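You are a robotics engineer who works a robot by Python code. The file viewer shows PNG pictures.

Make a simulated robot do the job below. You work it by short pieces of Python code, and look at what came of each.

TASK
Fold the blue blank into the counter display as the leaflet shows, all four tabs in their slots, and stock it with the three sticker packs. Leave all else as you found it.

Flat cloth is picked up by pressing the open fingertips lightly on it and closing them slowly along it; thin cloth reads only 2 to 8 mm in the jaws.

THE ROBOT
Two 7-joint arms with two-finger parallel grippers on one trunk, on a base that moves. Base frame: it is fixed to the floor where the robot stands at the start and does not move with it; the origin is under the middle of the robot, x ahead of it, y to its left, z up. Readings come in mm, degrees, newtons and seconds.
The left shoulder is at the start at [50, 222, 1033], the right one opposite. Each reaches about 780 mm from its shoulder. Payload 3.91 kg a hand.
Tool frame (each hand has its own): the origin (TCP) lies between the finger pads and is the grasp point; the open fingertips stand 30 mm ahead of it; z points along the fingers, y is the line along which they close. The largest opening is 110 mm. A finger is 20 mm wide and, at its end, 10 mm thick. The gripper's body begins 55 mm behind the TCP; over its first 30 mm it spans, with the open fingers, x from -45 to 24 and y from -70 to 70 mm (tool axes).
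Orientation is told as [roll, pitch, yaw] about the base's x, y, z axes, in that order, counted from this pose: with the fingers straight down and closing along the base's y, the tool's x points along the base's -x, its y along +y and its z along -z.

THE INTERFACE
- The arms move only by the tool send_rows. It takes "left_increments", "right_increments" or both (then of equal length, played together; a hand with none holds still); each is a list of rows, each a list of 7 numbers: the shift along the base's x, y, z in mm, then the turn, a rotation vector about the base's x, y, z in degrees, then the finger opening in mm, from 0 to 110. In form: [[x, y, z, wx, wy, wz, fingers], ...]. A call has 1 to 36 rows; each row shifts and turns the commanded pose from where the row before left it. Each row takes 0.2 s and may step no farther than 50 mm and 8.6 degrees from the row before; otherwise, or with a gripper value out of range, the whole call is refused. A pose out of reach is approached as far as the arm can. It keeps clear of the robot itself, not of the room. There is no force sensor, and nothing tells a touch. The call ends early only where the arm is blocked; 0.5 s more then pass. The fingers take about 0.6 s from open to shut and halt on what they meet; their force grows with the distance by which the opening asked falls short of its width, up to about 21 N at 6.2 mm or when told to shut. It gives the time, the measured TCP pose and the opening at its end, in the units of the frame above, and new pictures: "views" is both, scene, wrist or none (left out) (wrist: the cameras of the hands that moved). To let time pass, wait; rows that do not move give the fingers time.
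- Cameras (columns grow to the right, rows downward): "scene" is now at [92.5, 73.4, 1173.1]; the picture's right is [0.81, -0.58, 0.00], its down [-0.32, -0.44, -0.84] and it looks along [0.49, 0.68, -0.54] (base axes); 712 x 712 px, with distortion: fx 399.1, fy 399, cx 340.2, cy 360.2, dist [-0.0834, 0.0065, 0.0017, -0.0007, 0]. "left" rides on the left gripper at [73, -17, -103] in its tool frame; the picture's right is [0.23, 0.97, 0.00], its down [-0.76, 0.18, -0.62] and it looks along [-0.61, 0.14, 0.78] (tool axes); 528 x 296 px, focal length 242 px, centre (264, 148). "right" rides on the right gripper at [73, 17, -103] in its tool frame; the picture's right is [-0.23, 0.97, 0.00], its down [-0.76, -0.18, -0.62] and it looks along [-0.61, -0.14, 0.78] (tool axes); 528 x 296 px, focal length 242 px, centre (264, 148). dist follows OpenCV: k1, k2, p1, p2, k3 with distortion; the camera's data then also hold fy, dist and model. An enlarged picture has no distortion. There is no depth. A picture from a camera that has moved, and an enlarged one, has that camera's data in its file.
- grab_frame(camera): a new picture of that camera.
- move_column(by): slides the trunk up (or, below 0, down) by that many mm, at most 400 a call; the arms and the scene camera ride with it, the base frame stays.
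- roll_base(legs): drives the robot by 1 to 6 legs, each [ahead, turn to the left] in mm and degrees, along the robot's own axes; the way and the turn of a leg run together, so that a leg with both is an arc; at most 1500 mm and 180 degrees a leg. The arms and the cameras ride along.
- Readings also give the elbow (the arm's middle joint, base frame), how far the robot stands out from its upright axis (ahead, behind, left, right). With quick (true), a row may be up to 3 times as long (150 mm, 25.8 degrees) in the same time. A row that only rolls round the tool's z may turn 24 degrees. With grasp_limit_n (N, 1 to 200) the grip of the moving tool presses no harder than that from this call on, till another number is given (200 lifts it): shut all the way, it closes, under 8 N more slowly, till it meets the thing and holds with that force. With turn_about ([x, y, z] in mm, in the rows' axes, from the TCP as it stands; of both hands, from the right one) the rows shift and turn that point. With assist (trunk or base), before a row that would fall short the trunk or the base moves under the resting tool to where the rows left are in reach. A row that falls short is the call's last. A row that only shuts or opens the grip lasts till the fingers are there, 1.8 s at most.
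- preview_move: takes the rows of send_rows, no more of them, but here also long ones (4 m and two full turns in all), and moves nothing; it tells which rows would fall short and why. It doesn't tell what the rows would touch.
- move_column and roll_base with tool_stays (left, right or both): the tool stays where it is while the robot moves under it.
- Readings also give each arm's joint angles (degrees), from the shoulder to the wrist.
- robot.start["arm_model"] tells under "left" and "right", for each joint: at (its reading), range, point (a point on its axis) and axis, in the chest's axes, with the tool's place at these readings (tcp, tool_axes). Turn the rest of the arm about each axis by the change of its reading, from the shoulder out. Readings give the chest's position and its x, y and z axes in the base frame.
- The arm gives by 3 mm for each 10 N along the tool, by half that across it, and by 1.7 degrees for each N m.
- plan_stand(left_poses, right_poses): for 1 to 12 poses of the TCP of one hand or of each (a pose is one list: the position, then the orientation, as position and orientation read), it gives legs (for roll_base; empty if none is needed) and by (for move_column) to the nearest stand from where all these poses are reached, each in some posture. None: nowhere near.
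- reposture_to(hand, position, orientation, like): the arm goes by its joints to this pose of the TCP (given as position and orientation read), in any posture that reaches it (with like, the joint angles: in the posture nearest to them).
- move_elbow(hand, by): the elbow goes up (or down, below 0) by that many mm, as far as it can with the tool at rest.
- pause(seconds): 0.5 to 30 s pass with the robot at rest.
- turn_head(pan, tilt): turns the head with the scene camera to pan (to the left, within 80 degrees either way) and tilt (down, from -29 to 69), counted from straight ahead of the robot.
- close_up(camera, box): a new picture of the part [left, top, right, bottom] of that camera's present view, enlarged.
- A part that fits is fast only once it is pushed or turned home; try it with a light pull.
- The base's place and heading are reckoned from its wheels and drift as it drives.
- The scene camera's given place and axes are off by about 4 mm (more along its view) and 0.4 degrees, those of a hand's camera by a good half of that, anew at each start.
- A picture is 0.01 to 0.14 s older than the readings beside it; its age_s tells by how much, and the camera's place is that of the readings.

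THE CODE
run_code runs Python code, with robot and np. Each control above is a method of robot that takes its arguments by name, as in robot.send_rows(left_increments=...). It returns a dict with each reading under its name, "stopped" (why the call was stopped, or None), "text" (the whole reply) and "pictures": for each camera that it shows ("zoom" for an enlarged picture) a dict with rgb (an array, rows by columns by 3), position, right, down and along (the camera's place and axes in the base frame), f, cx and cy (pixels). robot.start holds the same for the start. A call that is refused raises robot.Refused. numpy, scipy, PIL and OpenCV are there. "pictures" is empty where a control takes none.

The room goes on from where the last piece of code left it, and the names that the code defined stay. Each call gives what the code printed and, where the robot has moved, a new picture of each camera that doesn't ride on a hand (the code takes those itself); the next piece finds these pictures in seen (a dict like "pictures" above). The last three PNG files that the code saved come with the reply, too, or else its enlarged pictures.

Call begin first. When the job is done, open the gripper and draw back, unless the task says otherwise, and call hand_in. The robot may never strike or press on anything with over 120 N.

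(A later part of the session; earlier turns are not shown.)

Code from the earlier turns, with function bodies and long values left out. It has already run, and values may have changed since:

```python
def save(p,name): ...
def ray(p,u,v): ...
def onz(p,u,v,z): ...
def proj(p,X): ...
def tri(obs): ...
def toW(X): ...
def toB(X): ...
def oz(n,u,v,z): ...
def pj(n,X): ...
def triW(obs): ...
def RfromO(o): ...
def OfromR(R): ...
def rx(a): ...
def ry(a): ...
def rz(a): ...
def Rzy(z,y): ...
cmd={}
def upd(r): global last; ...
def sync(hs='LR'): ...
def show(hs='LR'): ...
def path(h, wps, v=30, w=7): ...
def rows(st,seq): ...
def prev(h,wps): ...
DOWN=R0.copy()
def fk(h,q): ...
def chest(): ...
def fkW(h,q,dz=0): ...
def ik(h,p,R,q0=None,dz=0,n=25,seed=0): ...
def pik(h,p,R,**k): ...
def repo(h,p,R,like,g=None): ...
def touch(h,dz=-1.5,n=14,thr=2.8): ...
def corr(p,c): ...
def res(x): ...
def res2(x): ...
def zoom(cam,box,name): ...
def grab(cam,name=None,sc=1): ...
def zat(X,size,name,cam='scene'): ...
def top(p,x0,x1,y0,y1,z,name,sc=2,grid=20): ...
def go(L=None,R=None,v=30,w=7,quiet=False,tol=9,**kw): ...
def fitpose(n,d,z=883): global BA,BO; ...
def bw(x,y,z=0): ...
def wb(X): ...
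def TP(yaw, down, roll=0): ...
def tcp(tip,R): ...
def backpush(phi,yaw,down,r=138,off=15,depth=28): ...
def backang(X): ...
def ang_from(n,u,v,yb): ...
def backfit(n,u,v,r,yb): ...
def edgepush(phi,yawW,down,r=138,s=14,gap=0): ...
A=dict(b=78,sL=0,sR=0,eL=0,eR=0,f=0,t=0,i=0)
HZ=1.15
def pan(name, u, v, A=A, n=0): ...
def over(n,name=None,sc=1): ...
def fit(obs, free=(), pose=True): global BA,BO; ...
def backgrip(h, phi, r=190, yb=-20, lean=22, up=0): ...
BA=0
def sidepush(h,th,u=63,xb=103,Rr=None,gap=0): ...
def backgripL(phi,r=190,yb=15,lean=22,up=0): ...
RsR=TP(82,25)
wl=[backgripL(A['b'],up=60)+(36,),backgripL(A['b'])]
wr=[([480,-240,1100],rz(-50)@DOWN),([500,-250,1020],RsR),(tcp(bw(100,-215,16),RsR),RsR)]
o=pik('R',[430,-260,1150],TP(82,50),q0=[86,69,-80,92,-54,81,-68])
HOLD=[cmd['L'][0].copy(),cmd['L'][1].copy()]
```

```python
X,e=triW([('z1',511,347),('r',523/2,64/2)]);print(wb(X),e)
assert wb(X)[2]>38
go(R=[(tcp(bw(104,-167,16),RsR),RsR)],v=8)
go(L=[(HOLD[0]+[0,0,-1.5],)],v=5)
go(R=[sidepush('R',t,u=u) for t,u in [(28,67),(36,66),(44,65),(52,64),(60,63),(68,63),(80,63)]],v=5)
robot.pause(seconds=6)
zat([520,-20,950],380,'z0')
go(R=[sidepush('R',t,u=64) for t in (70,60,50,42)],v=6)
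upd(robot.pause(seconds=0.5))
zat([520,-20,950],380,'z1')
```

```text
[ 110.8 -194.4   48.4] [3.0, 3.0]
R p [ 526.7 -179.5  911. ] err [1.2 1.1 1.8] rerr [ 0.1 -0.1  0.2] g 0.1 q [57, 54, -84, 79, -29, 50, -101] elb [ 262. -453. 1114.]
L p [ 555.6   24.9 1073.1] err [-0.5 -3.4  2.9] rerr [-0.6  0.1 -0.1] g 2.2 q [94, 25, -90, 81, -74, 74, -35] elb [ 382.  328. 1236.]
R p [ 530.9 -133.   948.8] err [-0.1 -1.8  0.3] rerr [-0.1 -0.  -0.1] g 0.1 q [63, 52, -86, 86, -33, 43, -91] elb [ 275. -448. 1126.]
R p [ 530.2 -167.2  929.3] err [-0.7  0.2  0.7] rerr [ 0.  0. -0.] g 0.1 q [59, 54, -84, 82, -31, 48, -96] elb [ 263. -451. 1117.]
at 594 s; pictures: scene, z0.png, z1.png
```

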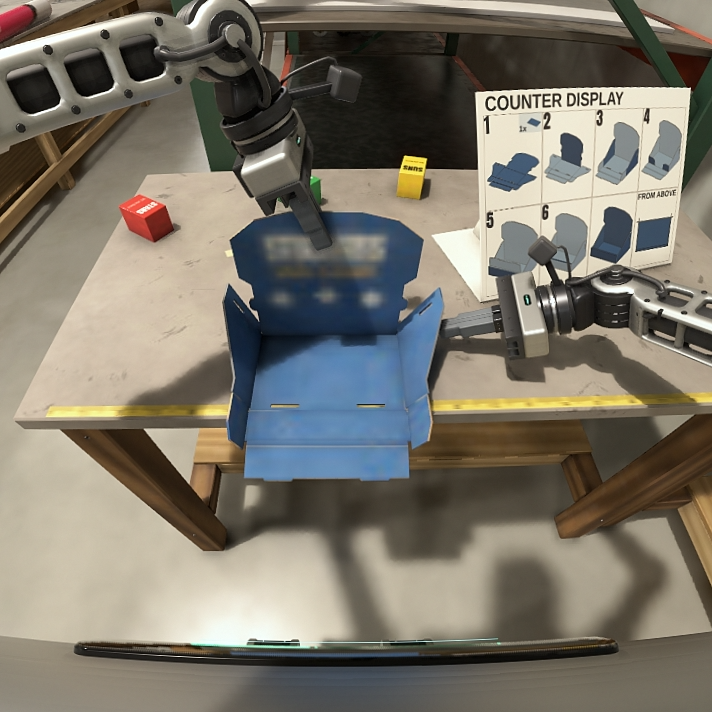

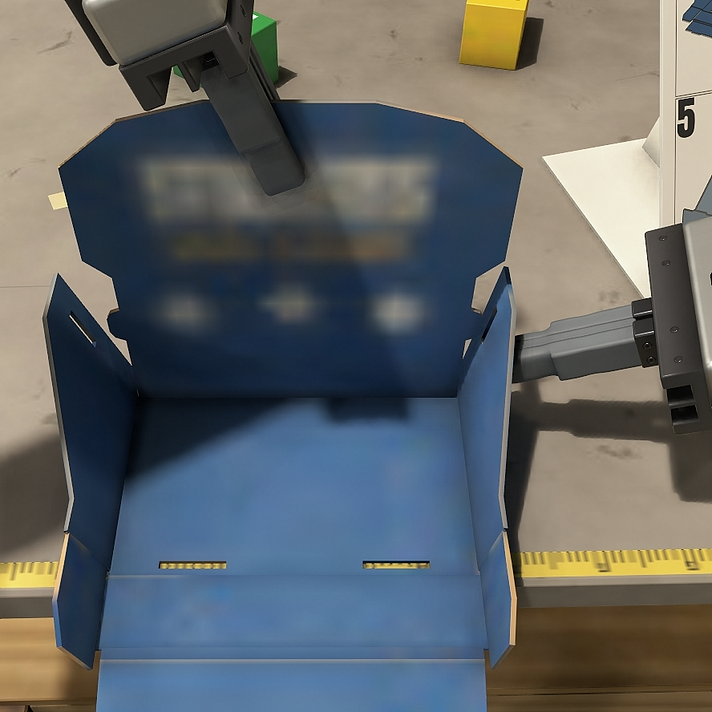

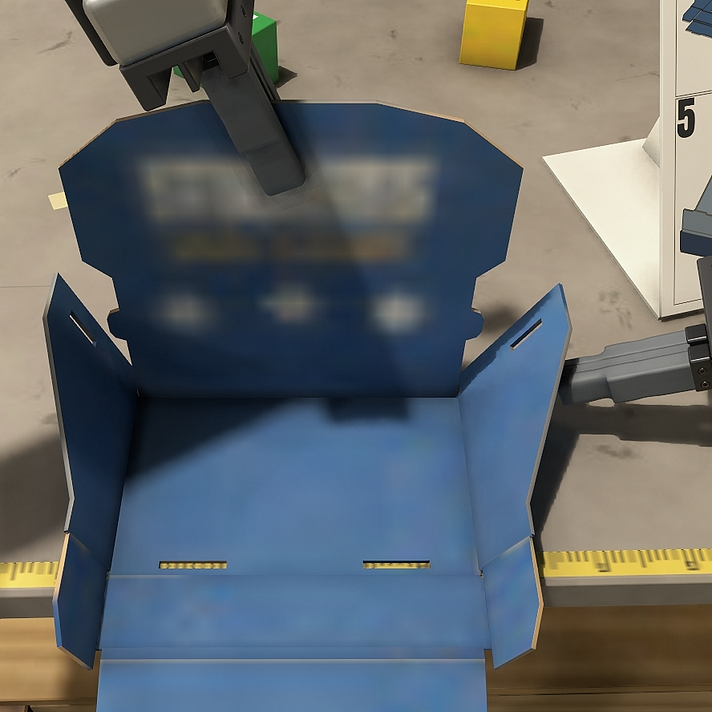

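```python
fit([('z1','fl',7.3,55.7,194,565),('z1','fl',7.3,-55.7,396,565),('z1','b',170,113,59,168),('z1','b',170,-113,523,169),('z1','sL',94,145.5,58,273),('z1','sR',94,145.5,558,283)],['b','sL','sR'])
go(L=[backgripL(81)],v=6,w=2)
go(L=[(None,None,36)])
go(L=[backgripL(81,up=60)],R=[(cmd['R'][0]+[0,-50,20],),(bw(60,-200,160),TP(90,50))],v=15)
RpinR=TP(90+BA,68)
def facepush(panel,A2,u,v,Rr,side=1,gap=0):
    # fingertip corner against the printed (side=1) or outer (side=-1) face
    C=bw(*pan(panel,u,v,A2,side*(HZ+gap))); n=bw(*pan(panel,u,v,A2,side*(HZ+gap-1)))-C
    sx=np.clip((n@Rr[:,0])/0.08,-1,1); sy=np.clip((n@Rr[:,1])/0.08,-1,1)
    return (tcp(C-8.5*sx*Rr[:,0]-7*sy*Rr[:,1],Rr),Rr)
Rfl=TP(-25,50)
go(L=[([520,130,1150],TP(-60,60),0),facepush('b',dict(A,b=78),85,40,Rfl,gap=45)],R=[facepush('fl',A,55,-72,RpinR,gap=90),facepush('fl',A,55,-72,RpinR,gap=8)],v=20)
go(R=[facepush('fl',A,55,-72,RpinR,gap=-3.5)],v=3)
zat([520,15,950],480,'z1')
```

```text
BO [425.1  14.1 880.5] BA -0.57 {'b': 90.4, 'sL': 68.5, 'sR': 58.5, 'eL': 0, 'eR': 0, 'f': 0, 't': 0, 'i': 0} res [-0.5 -0.4  0.2 -0.2 -0.5  0.1  0.7 -0.4  0.1  0.4 -0.2  0.3]
L p [ 586.3   25.8 1071.2] err [ 1.  -1.7  1.9] rerr [-0.1  0.   0.1] g 2.2 q [93, 16, -89, 60, -67, 84, -45] elb [ 396.  285. 1229.]
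L p [ 584.7   25.9 1068.4] err [-0.6 -1.6 -0.9] rerr [-0.2 -0.1  0.1] g 36.2 q [93, 16, -89, 61, -67, 84, -45] elb [ 392.  283. 1229.]
L p [ 595.9   48.2 1123.3] err [ 1.6 -1.7 -1. ] rerr [-0.2 -0.1  0.1] g 36.2 q [98, 17, -87, 56, -65, 91, -47] elb [ 392.  288. 1255.]
R p [ 483.7 -186.7 1040.5] err [ 0.6 -0.2  0. ] rerr [-0.2  0.2  0.1] g 0.1 q [87, 63, -92, 103, -59, 62, -59] elb [ 254. -480. 1206.]
L p [500.9  56.  991.4] err [-1.1 -1.7 -0.5] rerr [ 0.  -0.1 -0. ] g 0.0 q [87, 38, -102, 122, -138, 64, 74] elb [ 350.  388. 1188.]
R p [477.7 -61.3 921.5] err [-1.7  0.5 -0.3] rerr [ 0.  -0.  -0.1] g 0.1 q [88, 34, -108, 101, -85, 51, -27] elb [ 354. -377. 1194.]
R p [478.  -62.6 913.8] err [-1.4 -0.8  3.5] rerr [ 0.1 -0.3 -0. ] g 0.1 q [87, 34, -109, 100, -86, 50, -27] elb [ 355. -375. 1186.]
at 603 s; pictures: scene, z1.png
```

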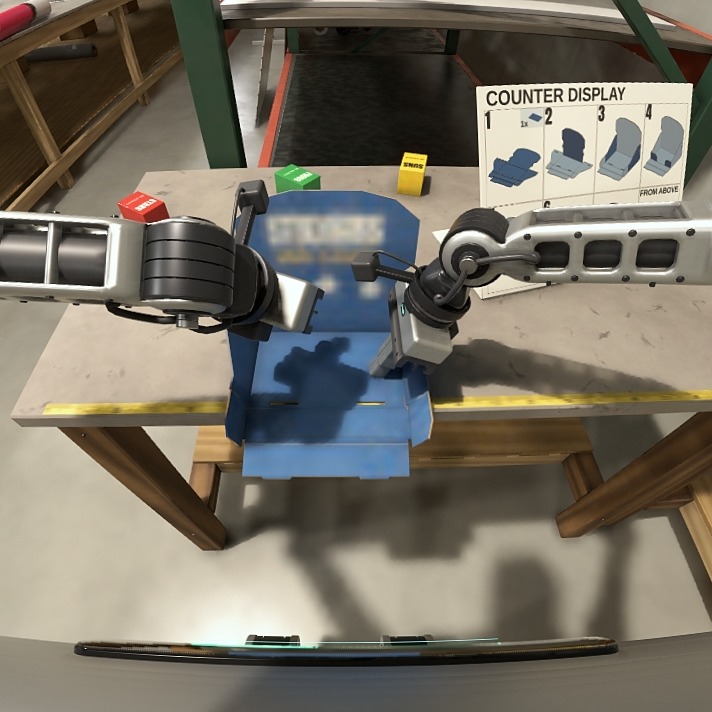

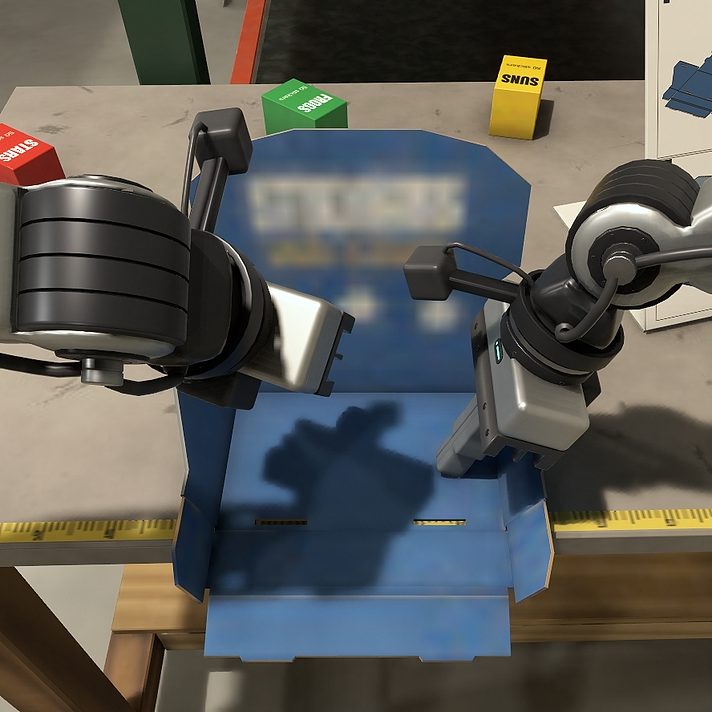

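```python
wl=[facepush('b',dict(A,b=78),85,15,Rfl,gap=4)]+[facepush('b',dict(A,b=a),85,15,Rfl) for a in (70,60,50,40,30,20,10,2)]
prev('L',wl)
go(L=wl[:5],v=8)
zat([520,15,950],480,'z0')
go(L=wl[5:],v=8)
robot.pause(seconds=12)
zat([520,15,950],480,'z1')
```

```text
L every row is in reach
L p [602.   24.9 962.2] err [-0.8 -2.5 -1. ] rerr [-0.  -0.1 -0.2] g 0.0 q [84, 26, -101, 95, -132, 52, 61] elb [ 378.  333. 1175.]
L p [628.3  30.6 913.8] err [-0.1 -0.6 -0.4] rerr [-0.  -0.1 -0.2] g 0.0 q [80, 23, -104, 84, -133, 44, 59] elb [ 381.  318. 1149.]
at 621 s; pictures: scene, z0.png, z1.png
```

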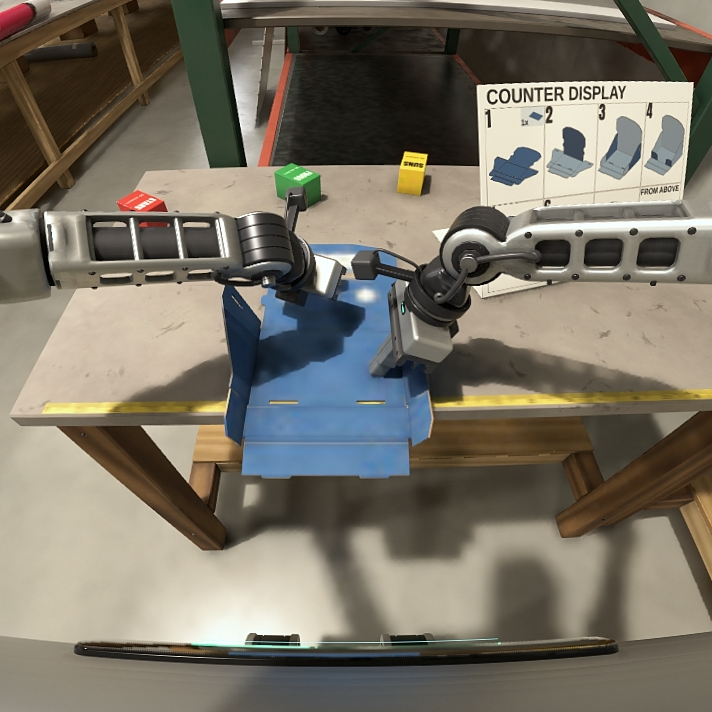

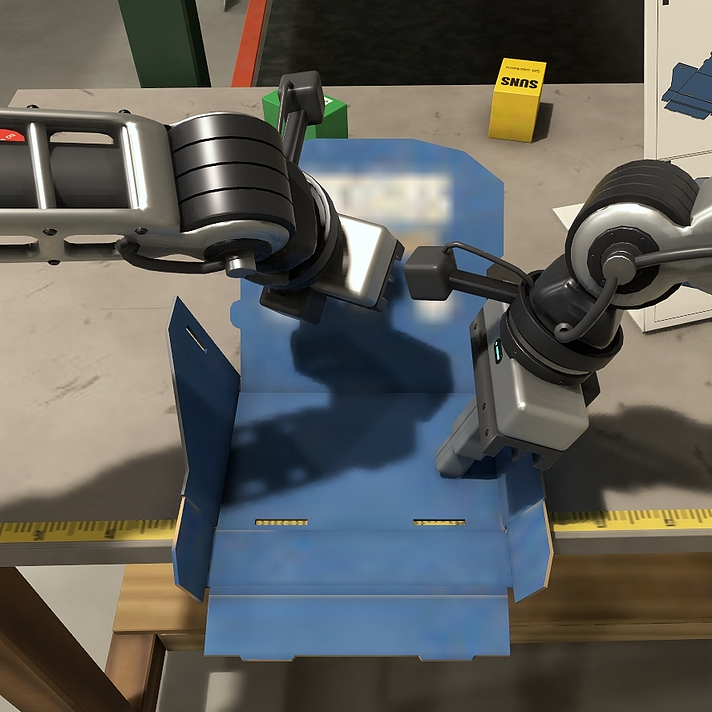

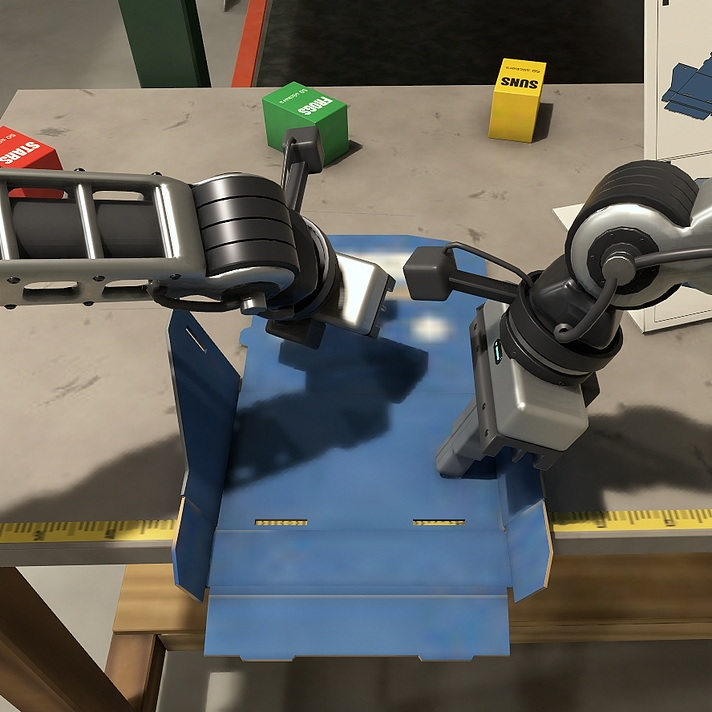

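```python
go(L=[facepush('b',dict(A,b=a),85,15,Rfl) for a in (10,20,30,45)],v=8)
go(L=[(cmd['L'][0]+[-30,40,70],),([520,230,1060],TP(-70,40))],v=25)
wl=[sidepush('L',62,u=64,gap=50),sidepush('L',62,u=64,gap=8)]
prev('L',wl)
zat([560,15,930],480,'z1')
```

```text
L p [590.4  28.3 962.1] err [-1.2 -2.1 -0.8] rerr [-0.  -0.1 -0.2] g 0.0 q [84, 28, -101, 98, -133, 53, 63] elb [ 377.  341. 1173.]
L p [ 519.4  231.  1061. ] err [-0.6  1.   1. ] rerr [-0.1 -0.   0. ] g 0.0 q [84, 72, -89, 103, -54, 50, -54] elb [ 212.  499. 1201.]
L every row is in reach
at 626 s; pictures: scene, z1.png
```

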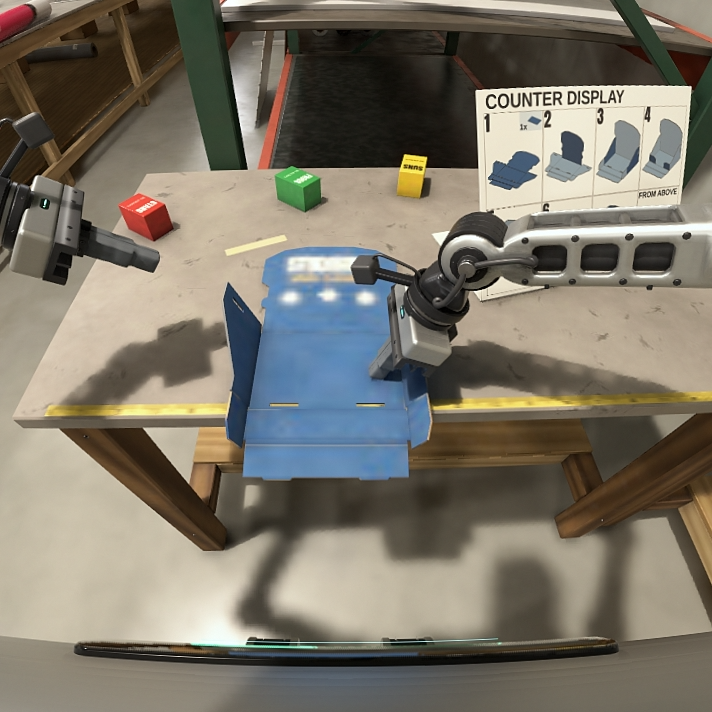

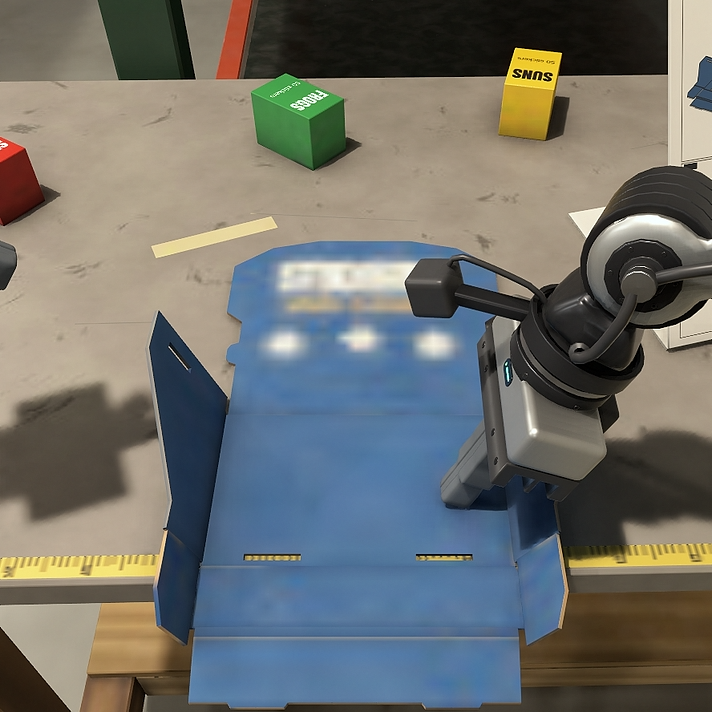

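```python
A['b']=2
fit([('z1','fl',7.3,55.7,272,557),('z1','fl',7.3,-55.7,444,557),('z1','b',170,113,235,267),('z1','b',110,113,228,311),('z1','sL',94,145.5,160,310)],['b','sL'])
go(L=[sidepush('L',62,u=64,gap=50),sidepush('L',66,u=64,gap=4)],v=20)
go(L=[sidepush('L',t,u=64) for t in (75,85,95,105)],v=5)
zat([520,60,950],340,'z0'); grab('left','l0',2)
```

```text
BO [425.5  15.  880.5] BA -0.57 {'b': 1.1, 'sL': 69.4, 'sR': 58.5, 'eL': 0, 'eR': 0, 'f': 0, 't': 0, 'i': 0} res [-0.  -0.4 -0.1 -0.3  0.6 -1.1 -0.5  1.7  0.1  0.2]
L p [531.7 175.  942.5] err [-1.1 -2.2 -0.5] rerr [0.1 0.1 0.4] g 0.0 q [61, 56, -84, 83, -31, 50, -96] elb [ 263.  460. 1125.]
L p [531.5 130.7 948.9] err [-0.8 -0.3  0.2] rerr [0.1 0.  0.5] g 0.0 q [62, 53, -85, 87, -34, 43, -90] elb [ 279.  448. 1120.]
at 632 s; pictures: scene, z0.png, l0.png
```

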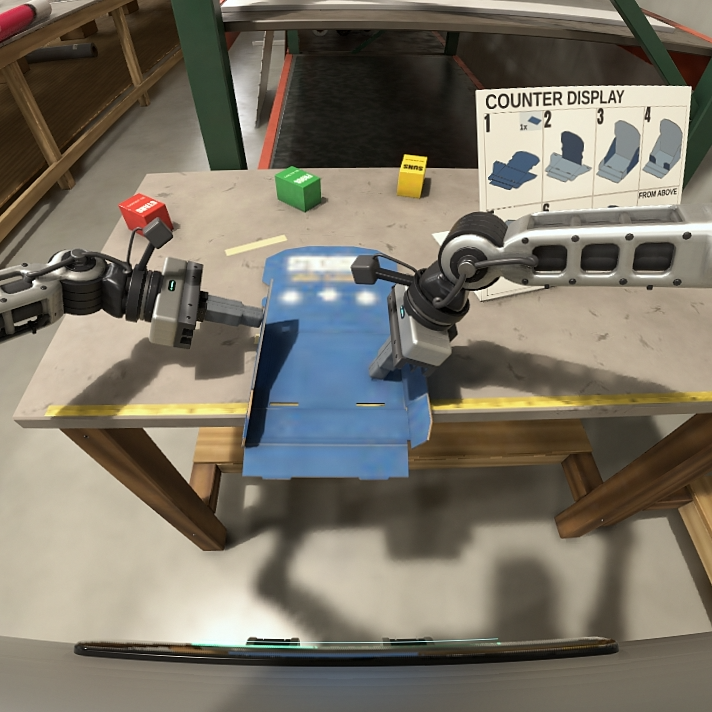

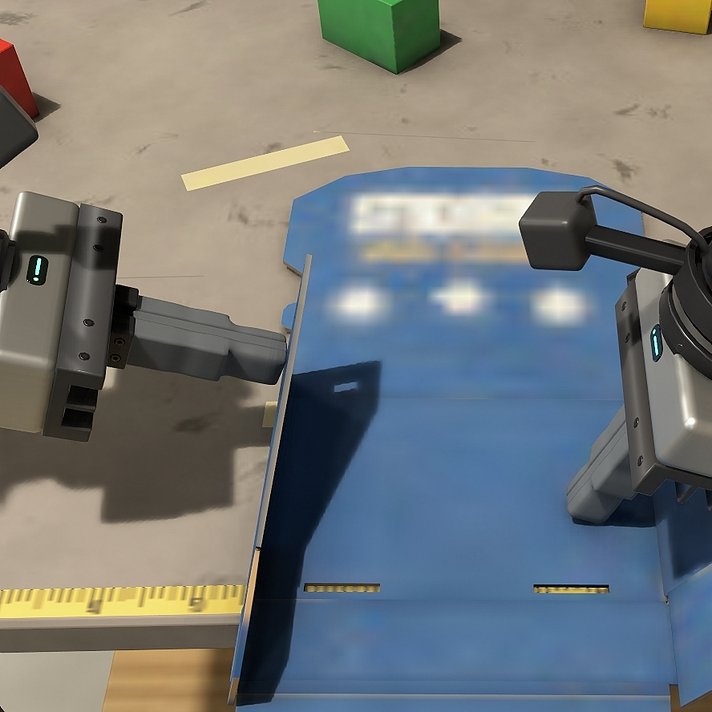

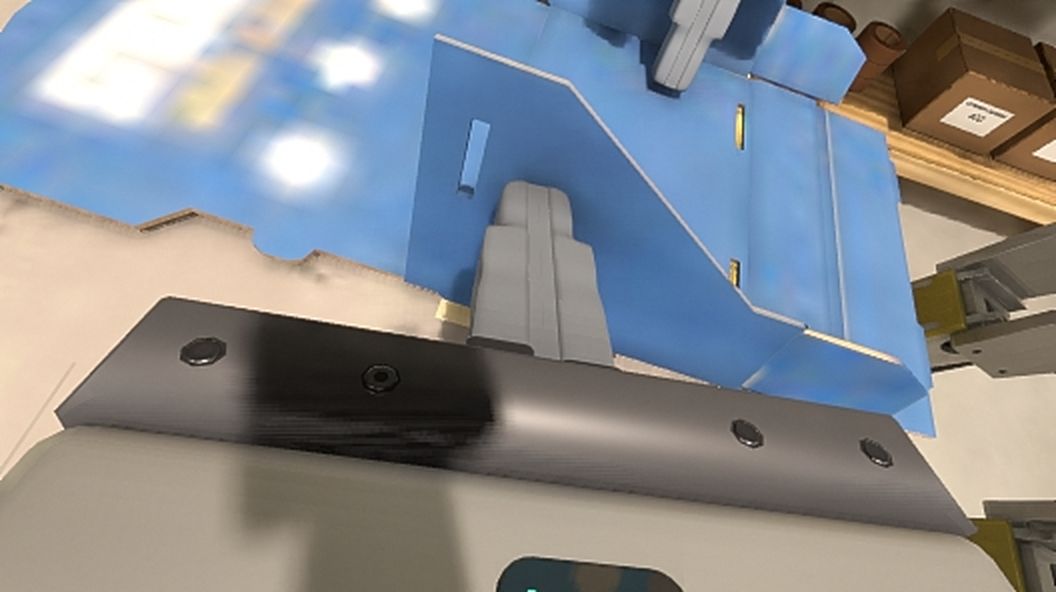

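```python
go(L=[sidepush('L',t,u=64) for t in (114,123)],v=5)
robot.pause(seconds=15)
zat([520,60,950],340,'z0')
go(L=[sidepush('L',t,u=64) for t in (114,104,94,84,76)],v=5)
upd(robot.pause(seconds=2))
zat([520,60,950],340,'z1')
```

```text
STOPPED None []
t: 633.3
left_position: [367.0, 592.8, 957.7]
left_orientation: [-1.1, 64.6, 114.7]
left_gripper_width: 0.0
left_joint angles: [64.3, 51.4, -86.0, 88.5, -36.1, 40.3, -86.1]
left_elbow: [30.9, 827.3, 1126.4]
right_position: [366.4, 406.0, 915.7]
right_orientation: [0.3, 21.5, -73.1]
right_gripper_width: 0.1
right_joint angles: [87.0, 34.0, -108.9, 100.1, -86.2, 50.5, -27.2]
right_elbow: [341.4, 71.3, 1193.9]
left joints allow a turn about the tool's z of: [100.0, -300.0]
trunk travel left (down, up): [-454.0, 29.0]
robot x, y, heading: [-63.6, 338.3, 17.0]
stands out: [533.0, 293.0, 507.0, 440.0]
chest position: [-62.2, 338.0, 1211.4]
chest axes: [[0.956, 0.2932, 0.0009], [-0.2932, 0.956, -0.0008], [-0.0011, 0.0005, 1.0]]
head pan, tilt: [0.0, 52.0]
L p [536.1 113.9 957.7] err [3.  8.4 1.4] rerr [ 0.5 -0.4  0.8] g 0.0 q [64, 51, -86, 88, -36, 40, -86] elb [ 286.  439. 1126.]
Traceback (most recent call last):
  File "code77", line 2, in <module>
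    go(L=[sidepush('L',t,u=64) for t in (114,123)],v=5)
    ~~^^^^^^^^^^^^^^^^^^^^^^^^^^^^^^^^^^^^^^^^^^^^^^^^^
  File "code31", line 15, in go
    print('STOPPED',r['stopped'],extra); print(r['text']); show(''.join(S)); sync(''.join(S)); raise RuntimeError('stopped')
                                                                                               ^^^^^^^^^^^^^^^^^^^^^^^^^^^^^
RuntimeError: stopped
at 633 s; pictures: scene
```

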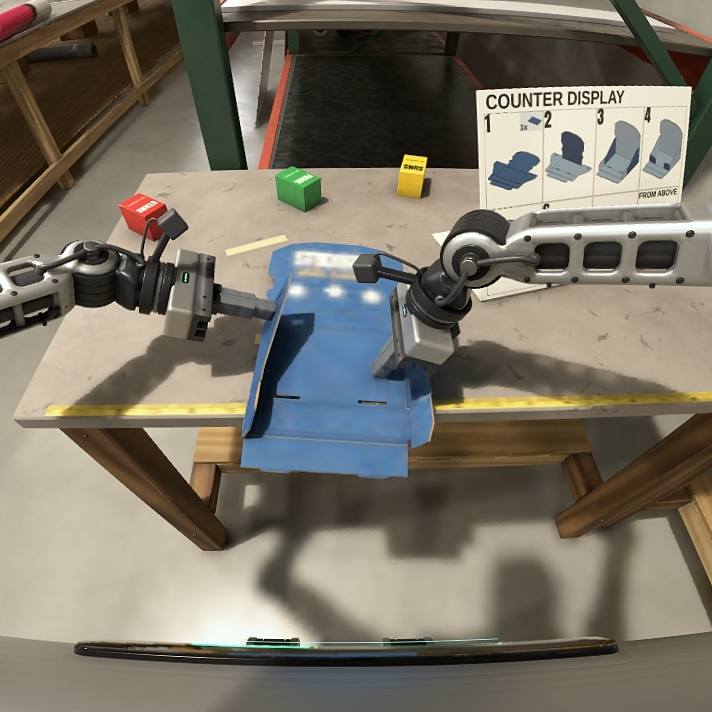

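```python
zat([520,60,950],340,'z0'); grab('left','l0',2)
cmd['L'][0]=sidepush('L',123,u=64)[0]; cmd['L'][1]=sidepush('L',123,u=64)[1]
go(L=[sidepush('L',108,u=64)],v=5,tol=14)
zat([520,60,950],340,'z1')
```

```text
L p [531.4 127.2 948.4] err [-0.9 -0.6  0.6] rerr [-0.1 -0.   0.2] g 0.0 q [62, 53, -84, 87, -34, 43, -90] elb [ 276.  446. 1122.]
at 635 s; pictures: scene, z0.png, l0.png, z1.png
```

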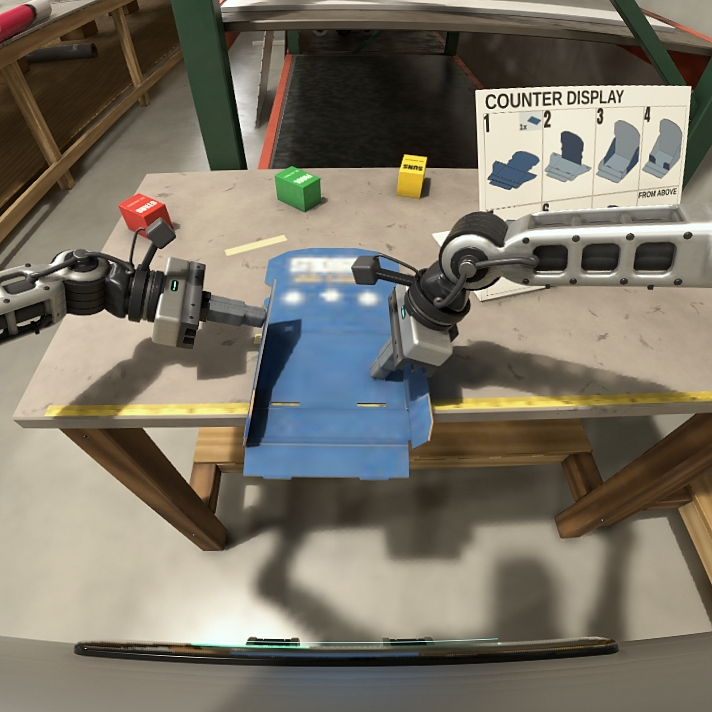

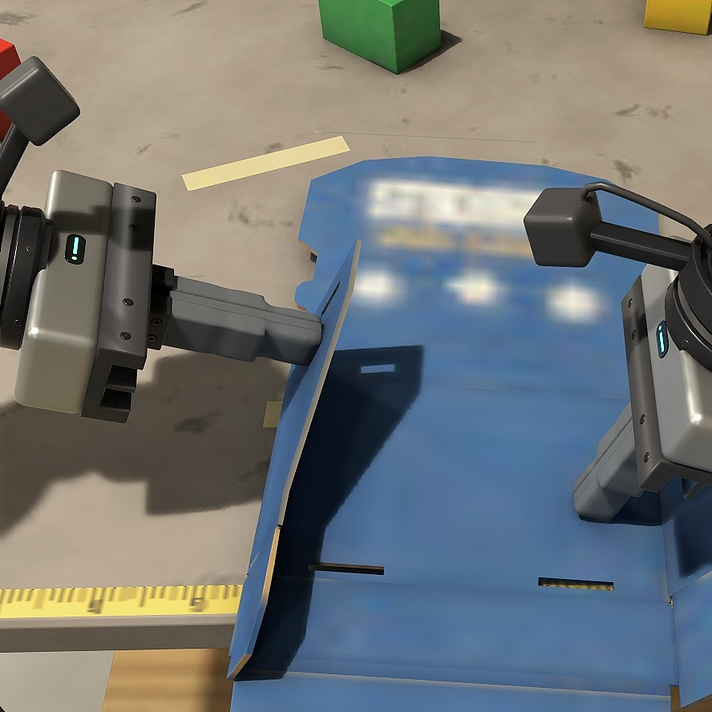

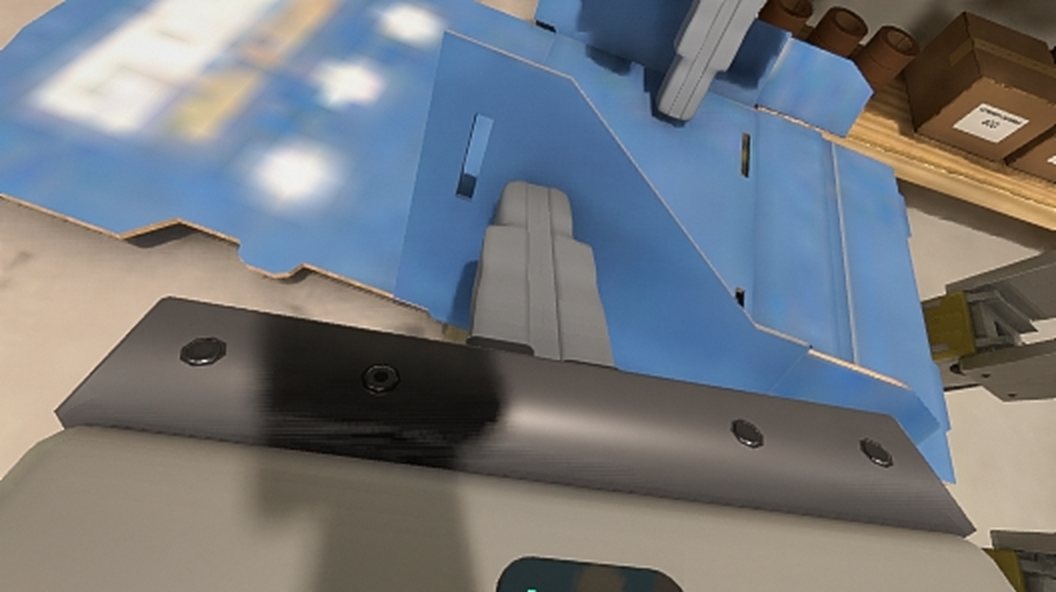

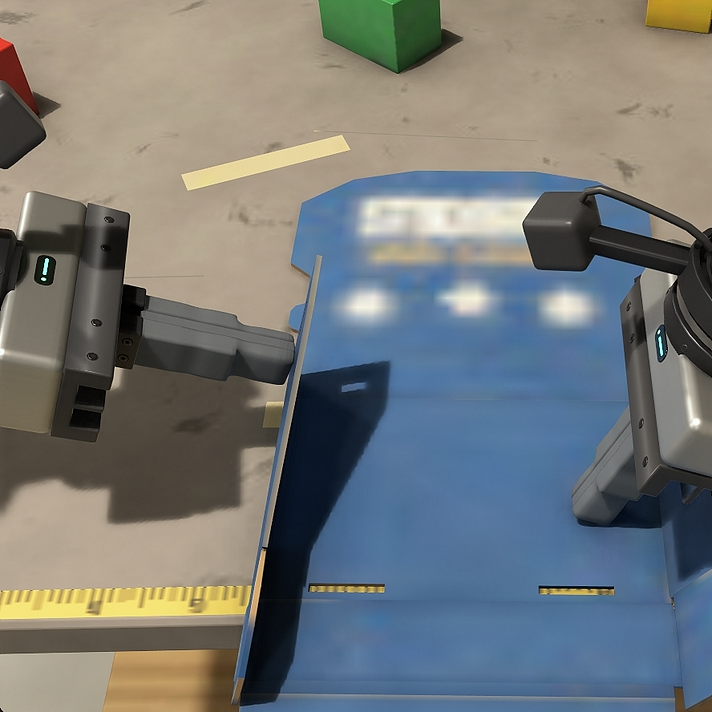

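```python
fit([('z1','fl',7.3,55.7,346,588),('z1','fl',7.3,-55.7,576,590),('z1','b',170,113,302,203),('z1','b',110,113,291,264),('z1','sL',94,145.5,322,256),('z1','sL',42,3,268,548)],['b','sL'])
go(L=[sidepush('L',111,u=64)],v=2)
upd(robot.pause(seconds=15)); show()
zat([520,60,950],340,'z0')
go(L=[sidepush('L',t,u=64) for t in (104,94,84,74)],v=5)
upd(robot.pause(seconds=2))
zat([520,60,950],340,'z1')
```

```text
BO [426.4  13.4 880.5] BA -1.16 {'b': 0.1, 'sL': 107.5, 'sR': 58.5, 'eL': 0, 'eR': 0, 'f': 0, 't': 0, 'i': 0} res [ 0.3 -0.6 -0.  -0.5  0.4 -0.1 -0.2  0.2  0.   0.5 -0.5  0.7]
L p [534.3 121.3 947.8] err [-0.   0.1 -0.3] rerr [ 0.1 -0.   0.2] g 0.0 q [63, 52, -87, 86, -33, 43, -90] elb [ 285.  441. 1121.]
L p [534.8 121.2 947.9] err [ 0.5 -0.1 -0.2] rerr [ 0.1 -0.   0.2] g 0.0 q [64, 52, -87, 86, -33, 43, -90] elb [ 285.  441. 1121.]
R p [478.9 -61.4 914.5] err [-0.5  0.4  4.2] rerr [-0.1 -0.3 -0.1] g 0.1 q [87, 34, -109, 100, -86, 50, -27] elb [ 355. -373. 1192.]
L p [535.2 160.6 947.8] err [ 0.1 -1.9 -0. ] rerr [-0.1 -0.1 -0.1] g 0.0 q [62, 55, -84, 83, -31, 49, -94] elb [ 274.  451. 1127.]
at 655 s; pictures: scene, z0.png, z1.png
```

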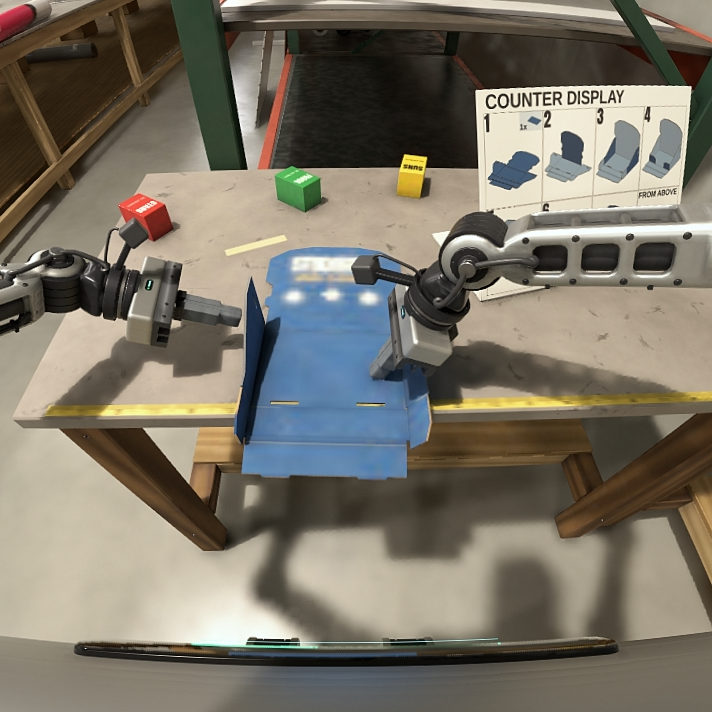

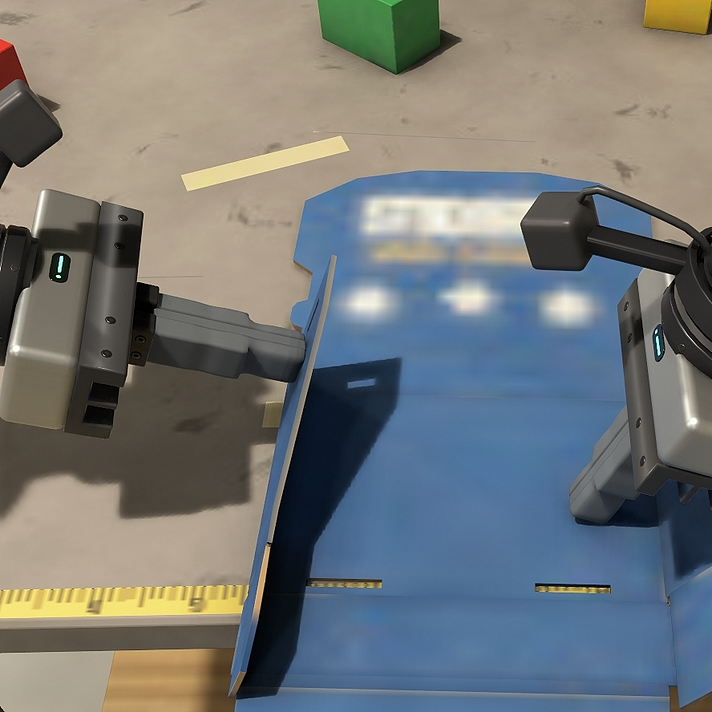

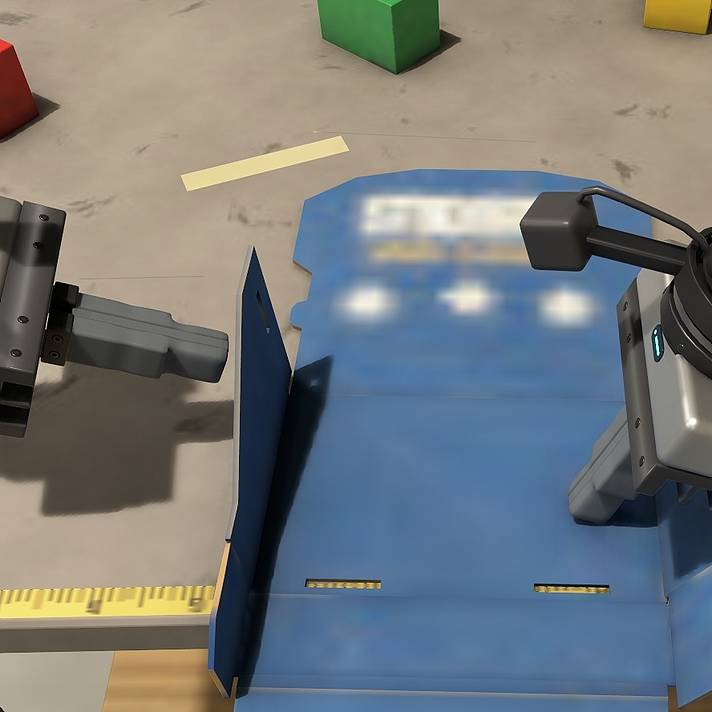

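```python
fit([('z0','fl',7.3,55.7,344,583),('z0','fl',7.3,-55.7,573,589),('z0','b',170,113,305,200),('z0','sL',94,145.5,336,257),('z0','sL',42,3,272,544)],['b','sL'])
fit([('z1','fl',7.3,55.7,343,583),('z1','fl',7.3,-55.7,572,589),('z1','b',170,113,304,200),('z1','sL',94,145.5,254,246),('z1','sL',42,3,231,540)],['b','sL'])
zat(bw(135,101,5),60,'z2')
```

```text
BO [427.7  14.3 880.5] BA -1.79 {'b': 0.3, 'sL': 111.4, 'sR': 58.5, 'eL': 0, 'eR': 0, 'f': 0, 't': 0, 'i': 0} res [ 0.2 -0.2 -0.3 -1.   0.5 -0.1 -0.2  0.5 -0.2  1. ]
BO [427.5  14.8 880.5] BA -1.76 {'b': 0.4, 'sL': 86.9, 'sR': 58.5, 'eL': 0, 'eR': 0, 'f': 0, 't': 0, 'i': 0} res [ 0.1 -0.1 -0.4 -0.9  0.4 -0.1  0.1  0.3 -0.2  0.8]
at 655 s; pictures: z2.png
```

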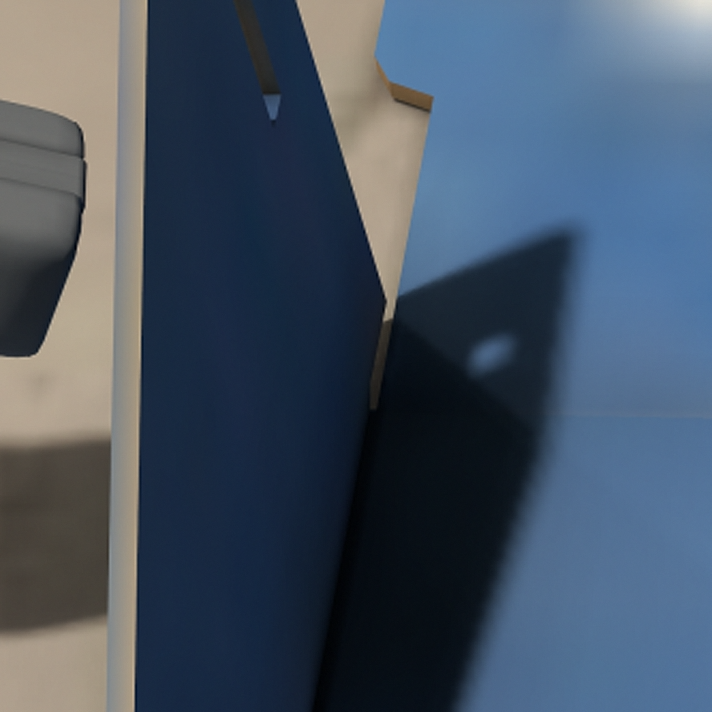

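```python
Rv=TP(-90+BA,88)
go(L=[(cmd['L'][0]+[0,15,30],),(tcp(bw(105,125,125),Rv),Rv),(tcp(bw(105,80,125),Rv),),(tcp(bw(105,80,78),Rv),)],v=20)
def edgeout(h,th,Rr,xb=112,depth=16):
    # outer flank of the finger against the side's top edge
    A2=dict(A);A2['s'+h]=th;g=1 if h=='L' else -1
    E=bw(*pan('s'+h,94,xb,A2,HZ)); out=rz(BA)@np.array([0,g,0.]); sx=np.sign(out@Rr[:,0])
    return (tcp(E-10*sx*Rr[:,0]+depth*Rr[:,2],Rr),Rr)
Rv=TP(-90+BA,75)
go(L=[edgeout('L',92,Rv),edgeout('L',80.5,Rv)],v=4)
robot.pause(seconds=12)
zat([520,60,950],340,'z0')
go(L=[edgeout('L',95,Rv)],v=4)
robot.pause(seconds=2)
zat([520,60,950],340,'z1')
```

```text
L p [535.   90.9 986.4] err [ 0.  -1.7 -2.1] rerr [-0.  -0.3 -0. ] g 0.0 q [99, 25, -110, 87, -80, 72, -32] elb [ 379.  329. 1253.]
L p [542.9 119.8 990.4] err [ 0.1 -0.9 -0.3] rerr [-0.2  0.1  0. ] g 0.0 q [95, 36, -105, 89, -75, 67, -43] elb [ 358.  379. 1235.]
L p [542.   95.3 991.5] err [-0.1 -1.6  0.2] rerr [-0.1  0.1  0. ] g 0.0 q [95, 33, -105, 88, -75, 66, -40] elb [ 363.  362. 1230.]
at 677 s; pictures: scene, z0.png, z1.png
```

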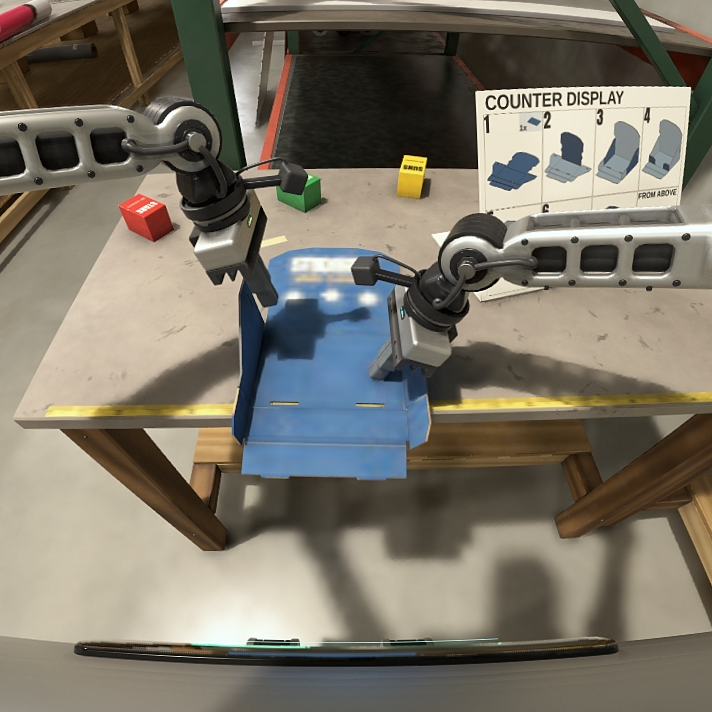

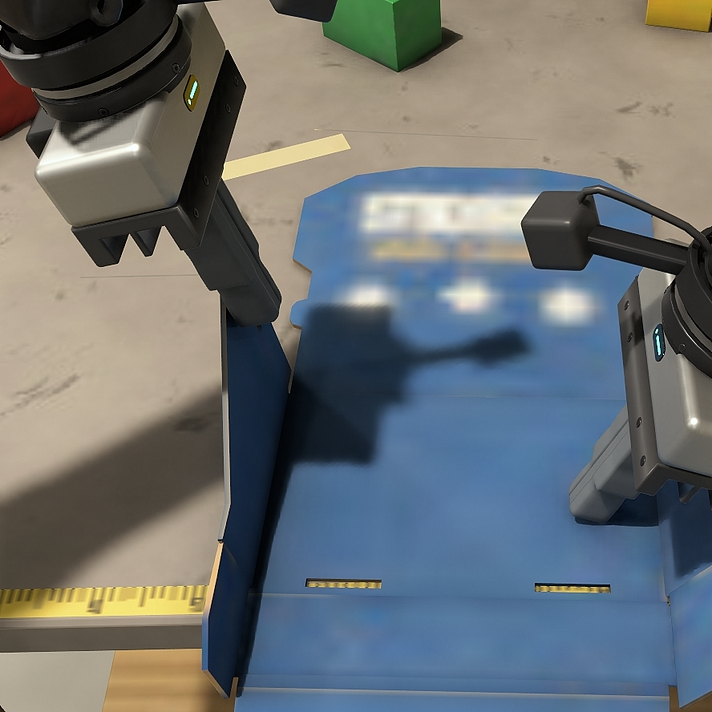

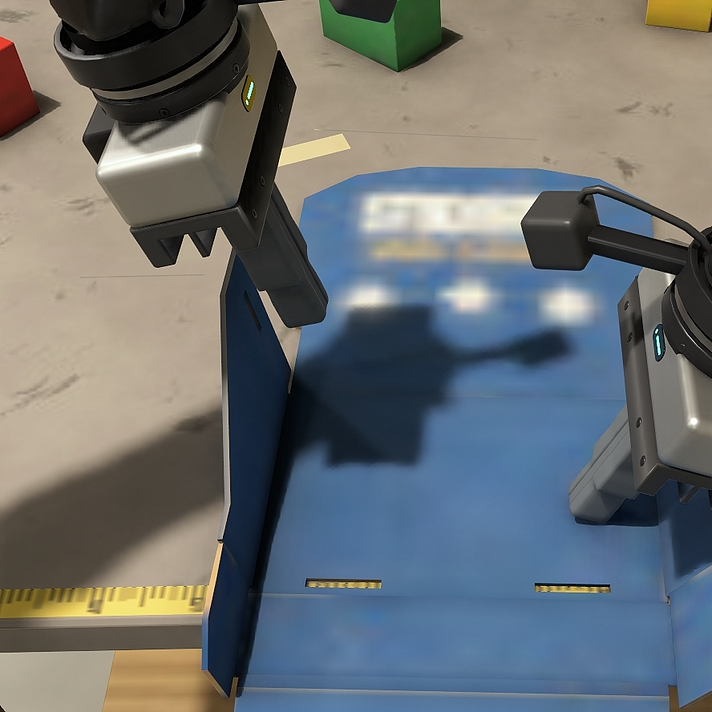

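```python
fit([('z1','sL',42,3,223,541),('z1','eL',39,40,207,640)],['sL'],pose=False)
go(L=[(cmd['L'][0]+[0,0,45],),(cmd['L'][0]+[0,70,45],),sidepush('L',76,u=64,gap=25),sidepush('L',78,u=64,gap=2)],v=20)
go(L=[sidepush('L',t,u=64) for t in (84,90.5)],v=4)
robot.pause(seconds=5)
go(L=[sidepush('L',t,u=64) for t in (84,74)],v=3)
upd(robot.pause(seconds=2))
zat([520,60,950],340,'z1')
```

```text
BO [427.5  14.8 880.5] BA -1.76 {'b': 0.4, 'sL': 80.5, 'sR': 58.5, 'eL': 0, 'eR': 0, 'f': 0, 't': 0, 'i': 0} res [-0.6  0.3  0.2 -9.6]
L p [537.6 160.6 948.2] err [-0.1  0.2 -0.4] rerr [-0.1 -0.  -0. ] g 0.0 q [62, 54, -83, 82, -32, 50, -94] elb [ 274.  452. 1126.]
L p [536.6 144.1 952.1] err [-0.6 -0.4  1.5] rerr [-0.1 -0.   0.2] g 0.0 q [62, 53, -84, 84, -33, 48, -92] elb [ 280.  445. 1122.]
L p [538.3 162.6 947.2] err [ 0.5 -0.2 -0.6] rerr [-0.1 -0.   0.2] g 0.0 q [61, 54, -83, 82, -32, 50, -94] elb [ 274.  449. 1124.]
at 691 s; pictures: scene, z1.png
```

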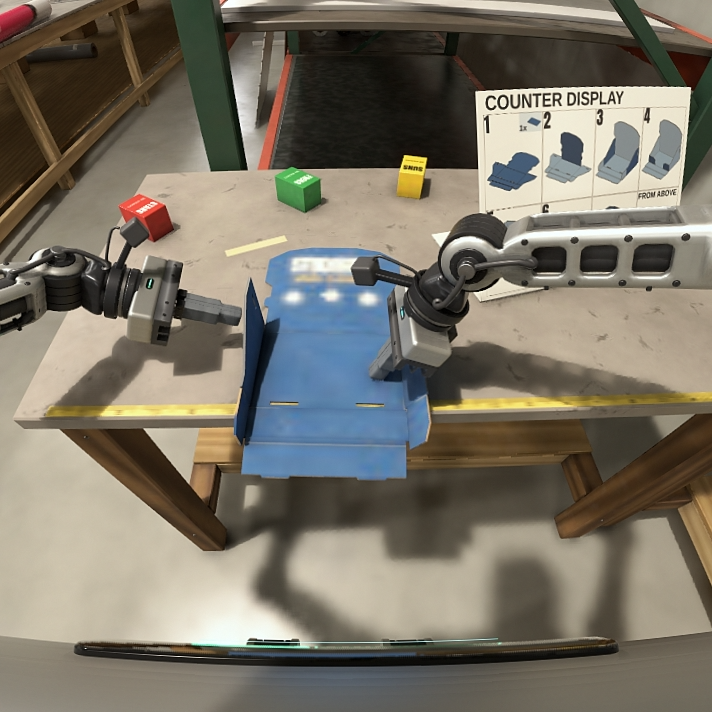

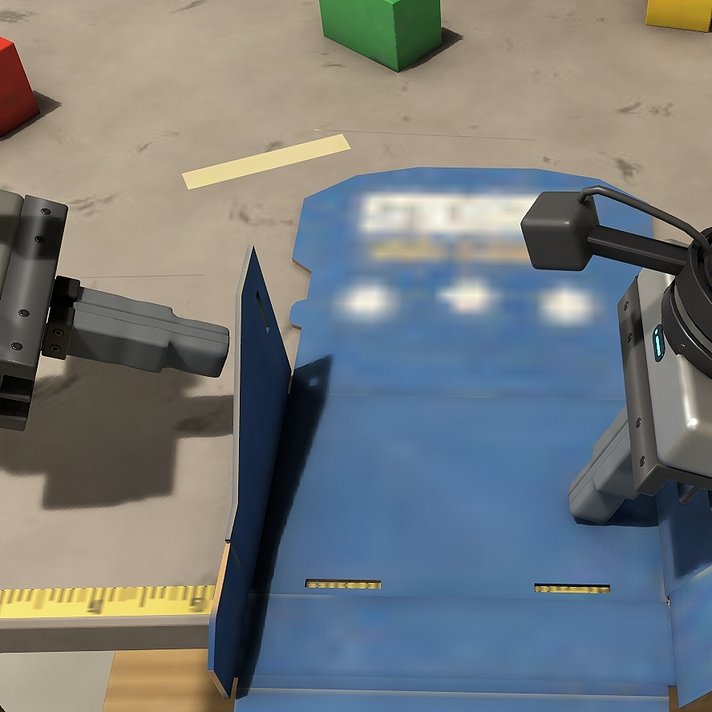

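```python
RpinL=TP(-90+BA,88)
go(R=[(cmd['R'][0]+[0,0,12],)],v=5)
go(R=[(cmd['R'][0]+[0,-20,110],),(bw(100,-220,140),TP(85,45)),sidepush('R',54,u=64,gap=25)],v=20)
go(L=[(cmd['L'][0]+[0,15,40],),(tcp(bw(60,125,125),RpinL),RpinL),(tcp(bw(55,40,125),RpinL),),(tcp(bw(55,40,10),RpinL),)],v=20)
go(L=[(tcp(bw(55,40,-1.5),RpinL),)],v=3)
go(R=[sidepush('R',t,u=64) for t in (58,68,78,88,98,106)],v=5)
zat([520,-30,950],340,'z0')
```

```text
R p [477.8 -59.6 921.6] err [-1.6  2.2 -0.7] rerr [ 0.  -0.  -0.1] g 0.1 q [87, 34, -108, 101, -86, 51, -27] elb [ 356. -374. 1196.]
R p [ 528.5 -179.5  925. ] err [1.2 0.  2. ] rerr [-0.2  0.1 -0.1] g 0.1 q [58, 56, -83, 82, -31, 48, -96] elb [ 254. -459. 1117.]
L p [483.7  53.5 919.3] err [-0.1 -0.6 -1.2] rerr [-0.2  0.1  0.1] g 0.0 q [94, 21, -114, 95, -88, 65, -19] elb [ 387.  310. 1221.]
L p [483.6  53.7 913.5] err [-0.1 -0.5  4.5] rerr [-0.1  0.   0.2] g 0.0 q [93, 21, -114, 94, -88, 64, -19] elb [ 389.  305. 1216.]
R p [ 527.8 -105.5  948.8] err [-1.7 -1.2  0.3] rerr [-0.4  0.1  0.1] g 0.1 q [63, 50, -87, 90, -37, 37, -85] elb [ 281. -437. 1119.]
at 707 s; pictures: scene, z0.png
```

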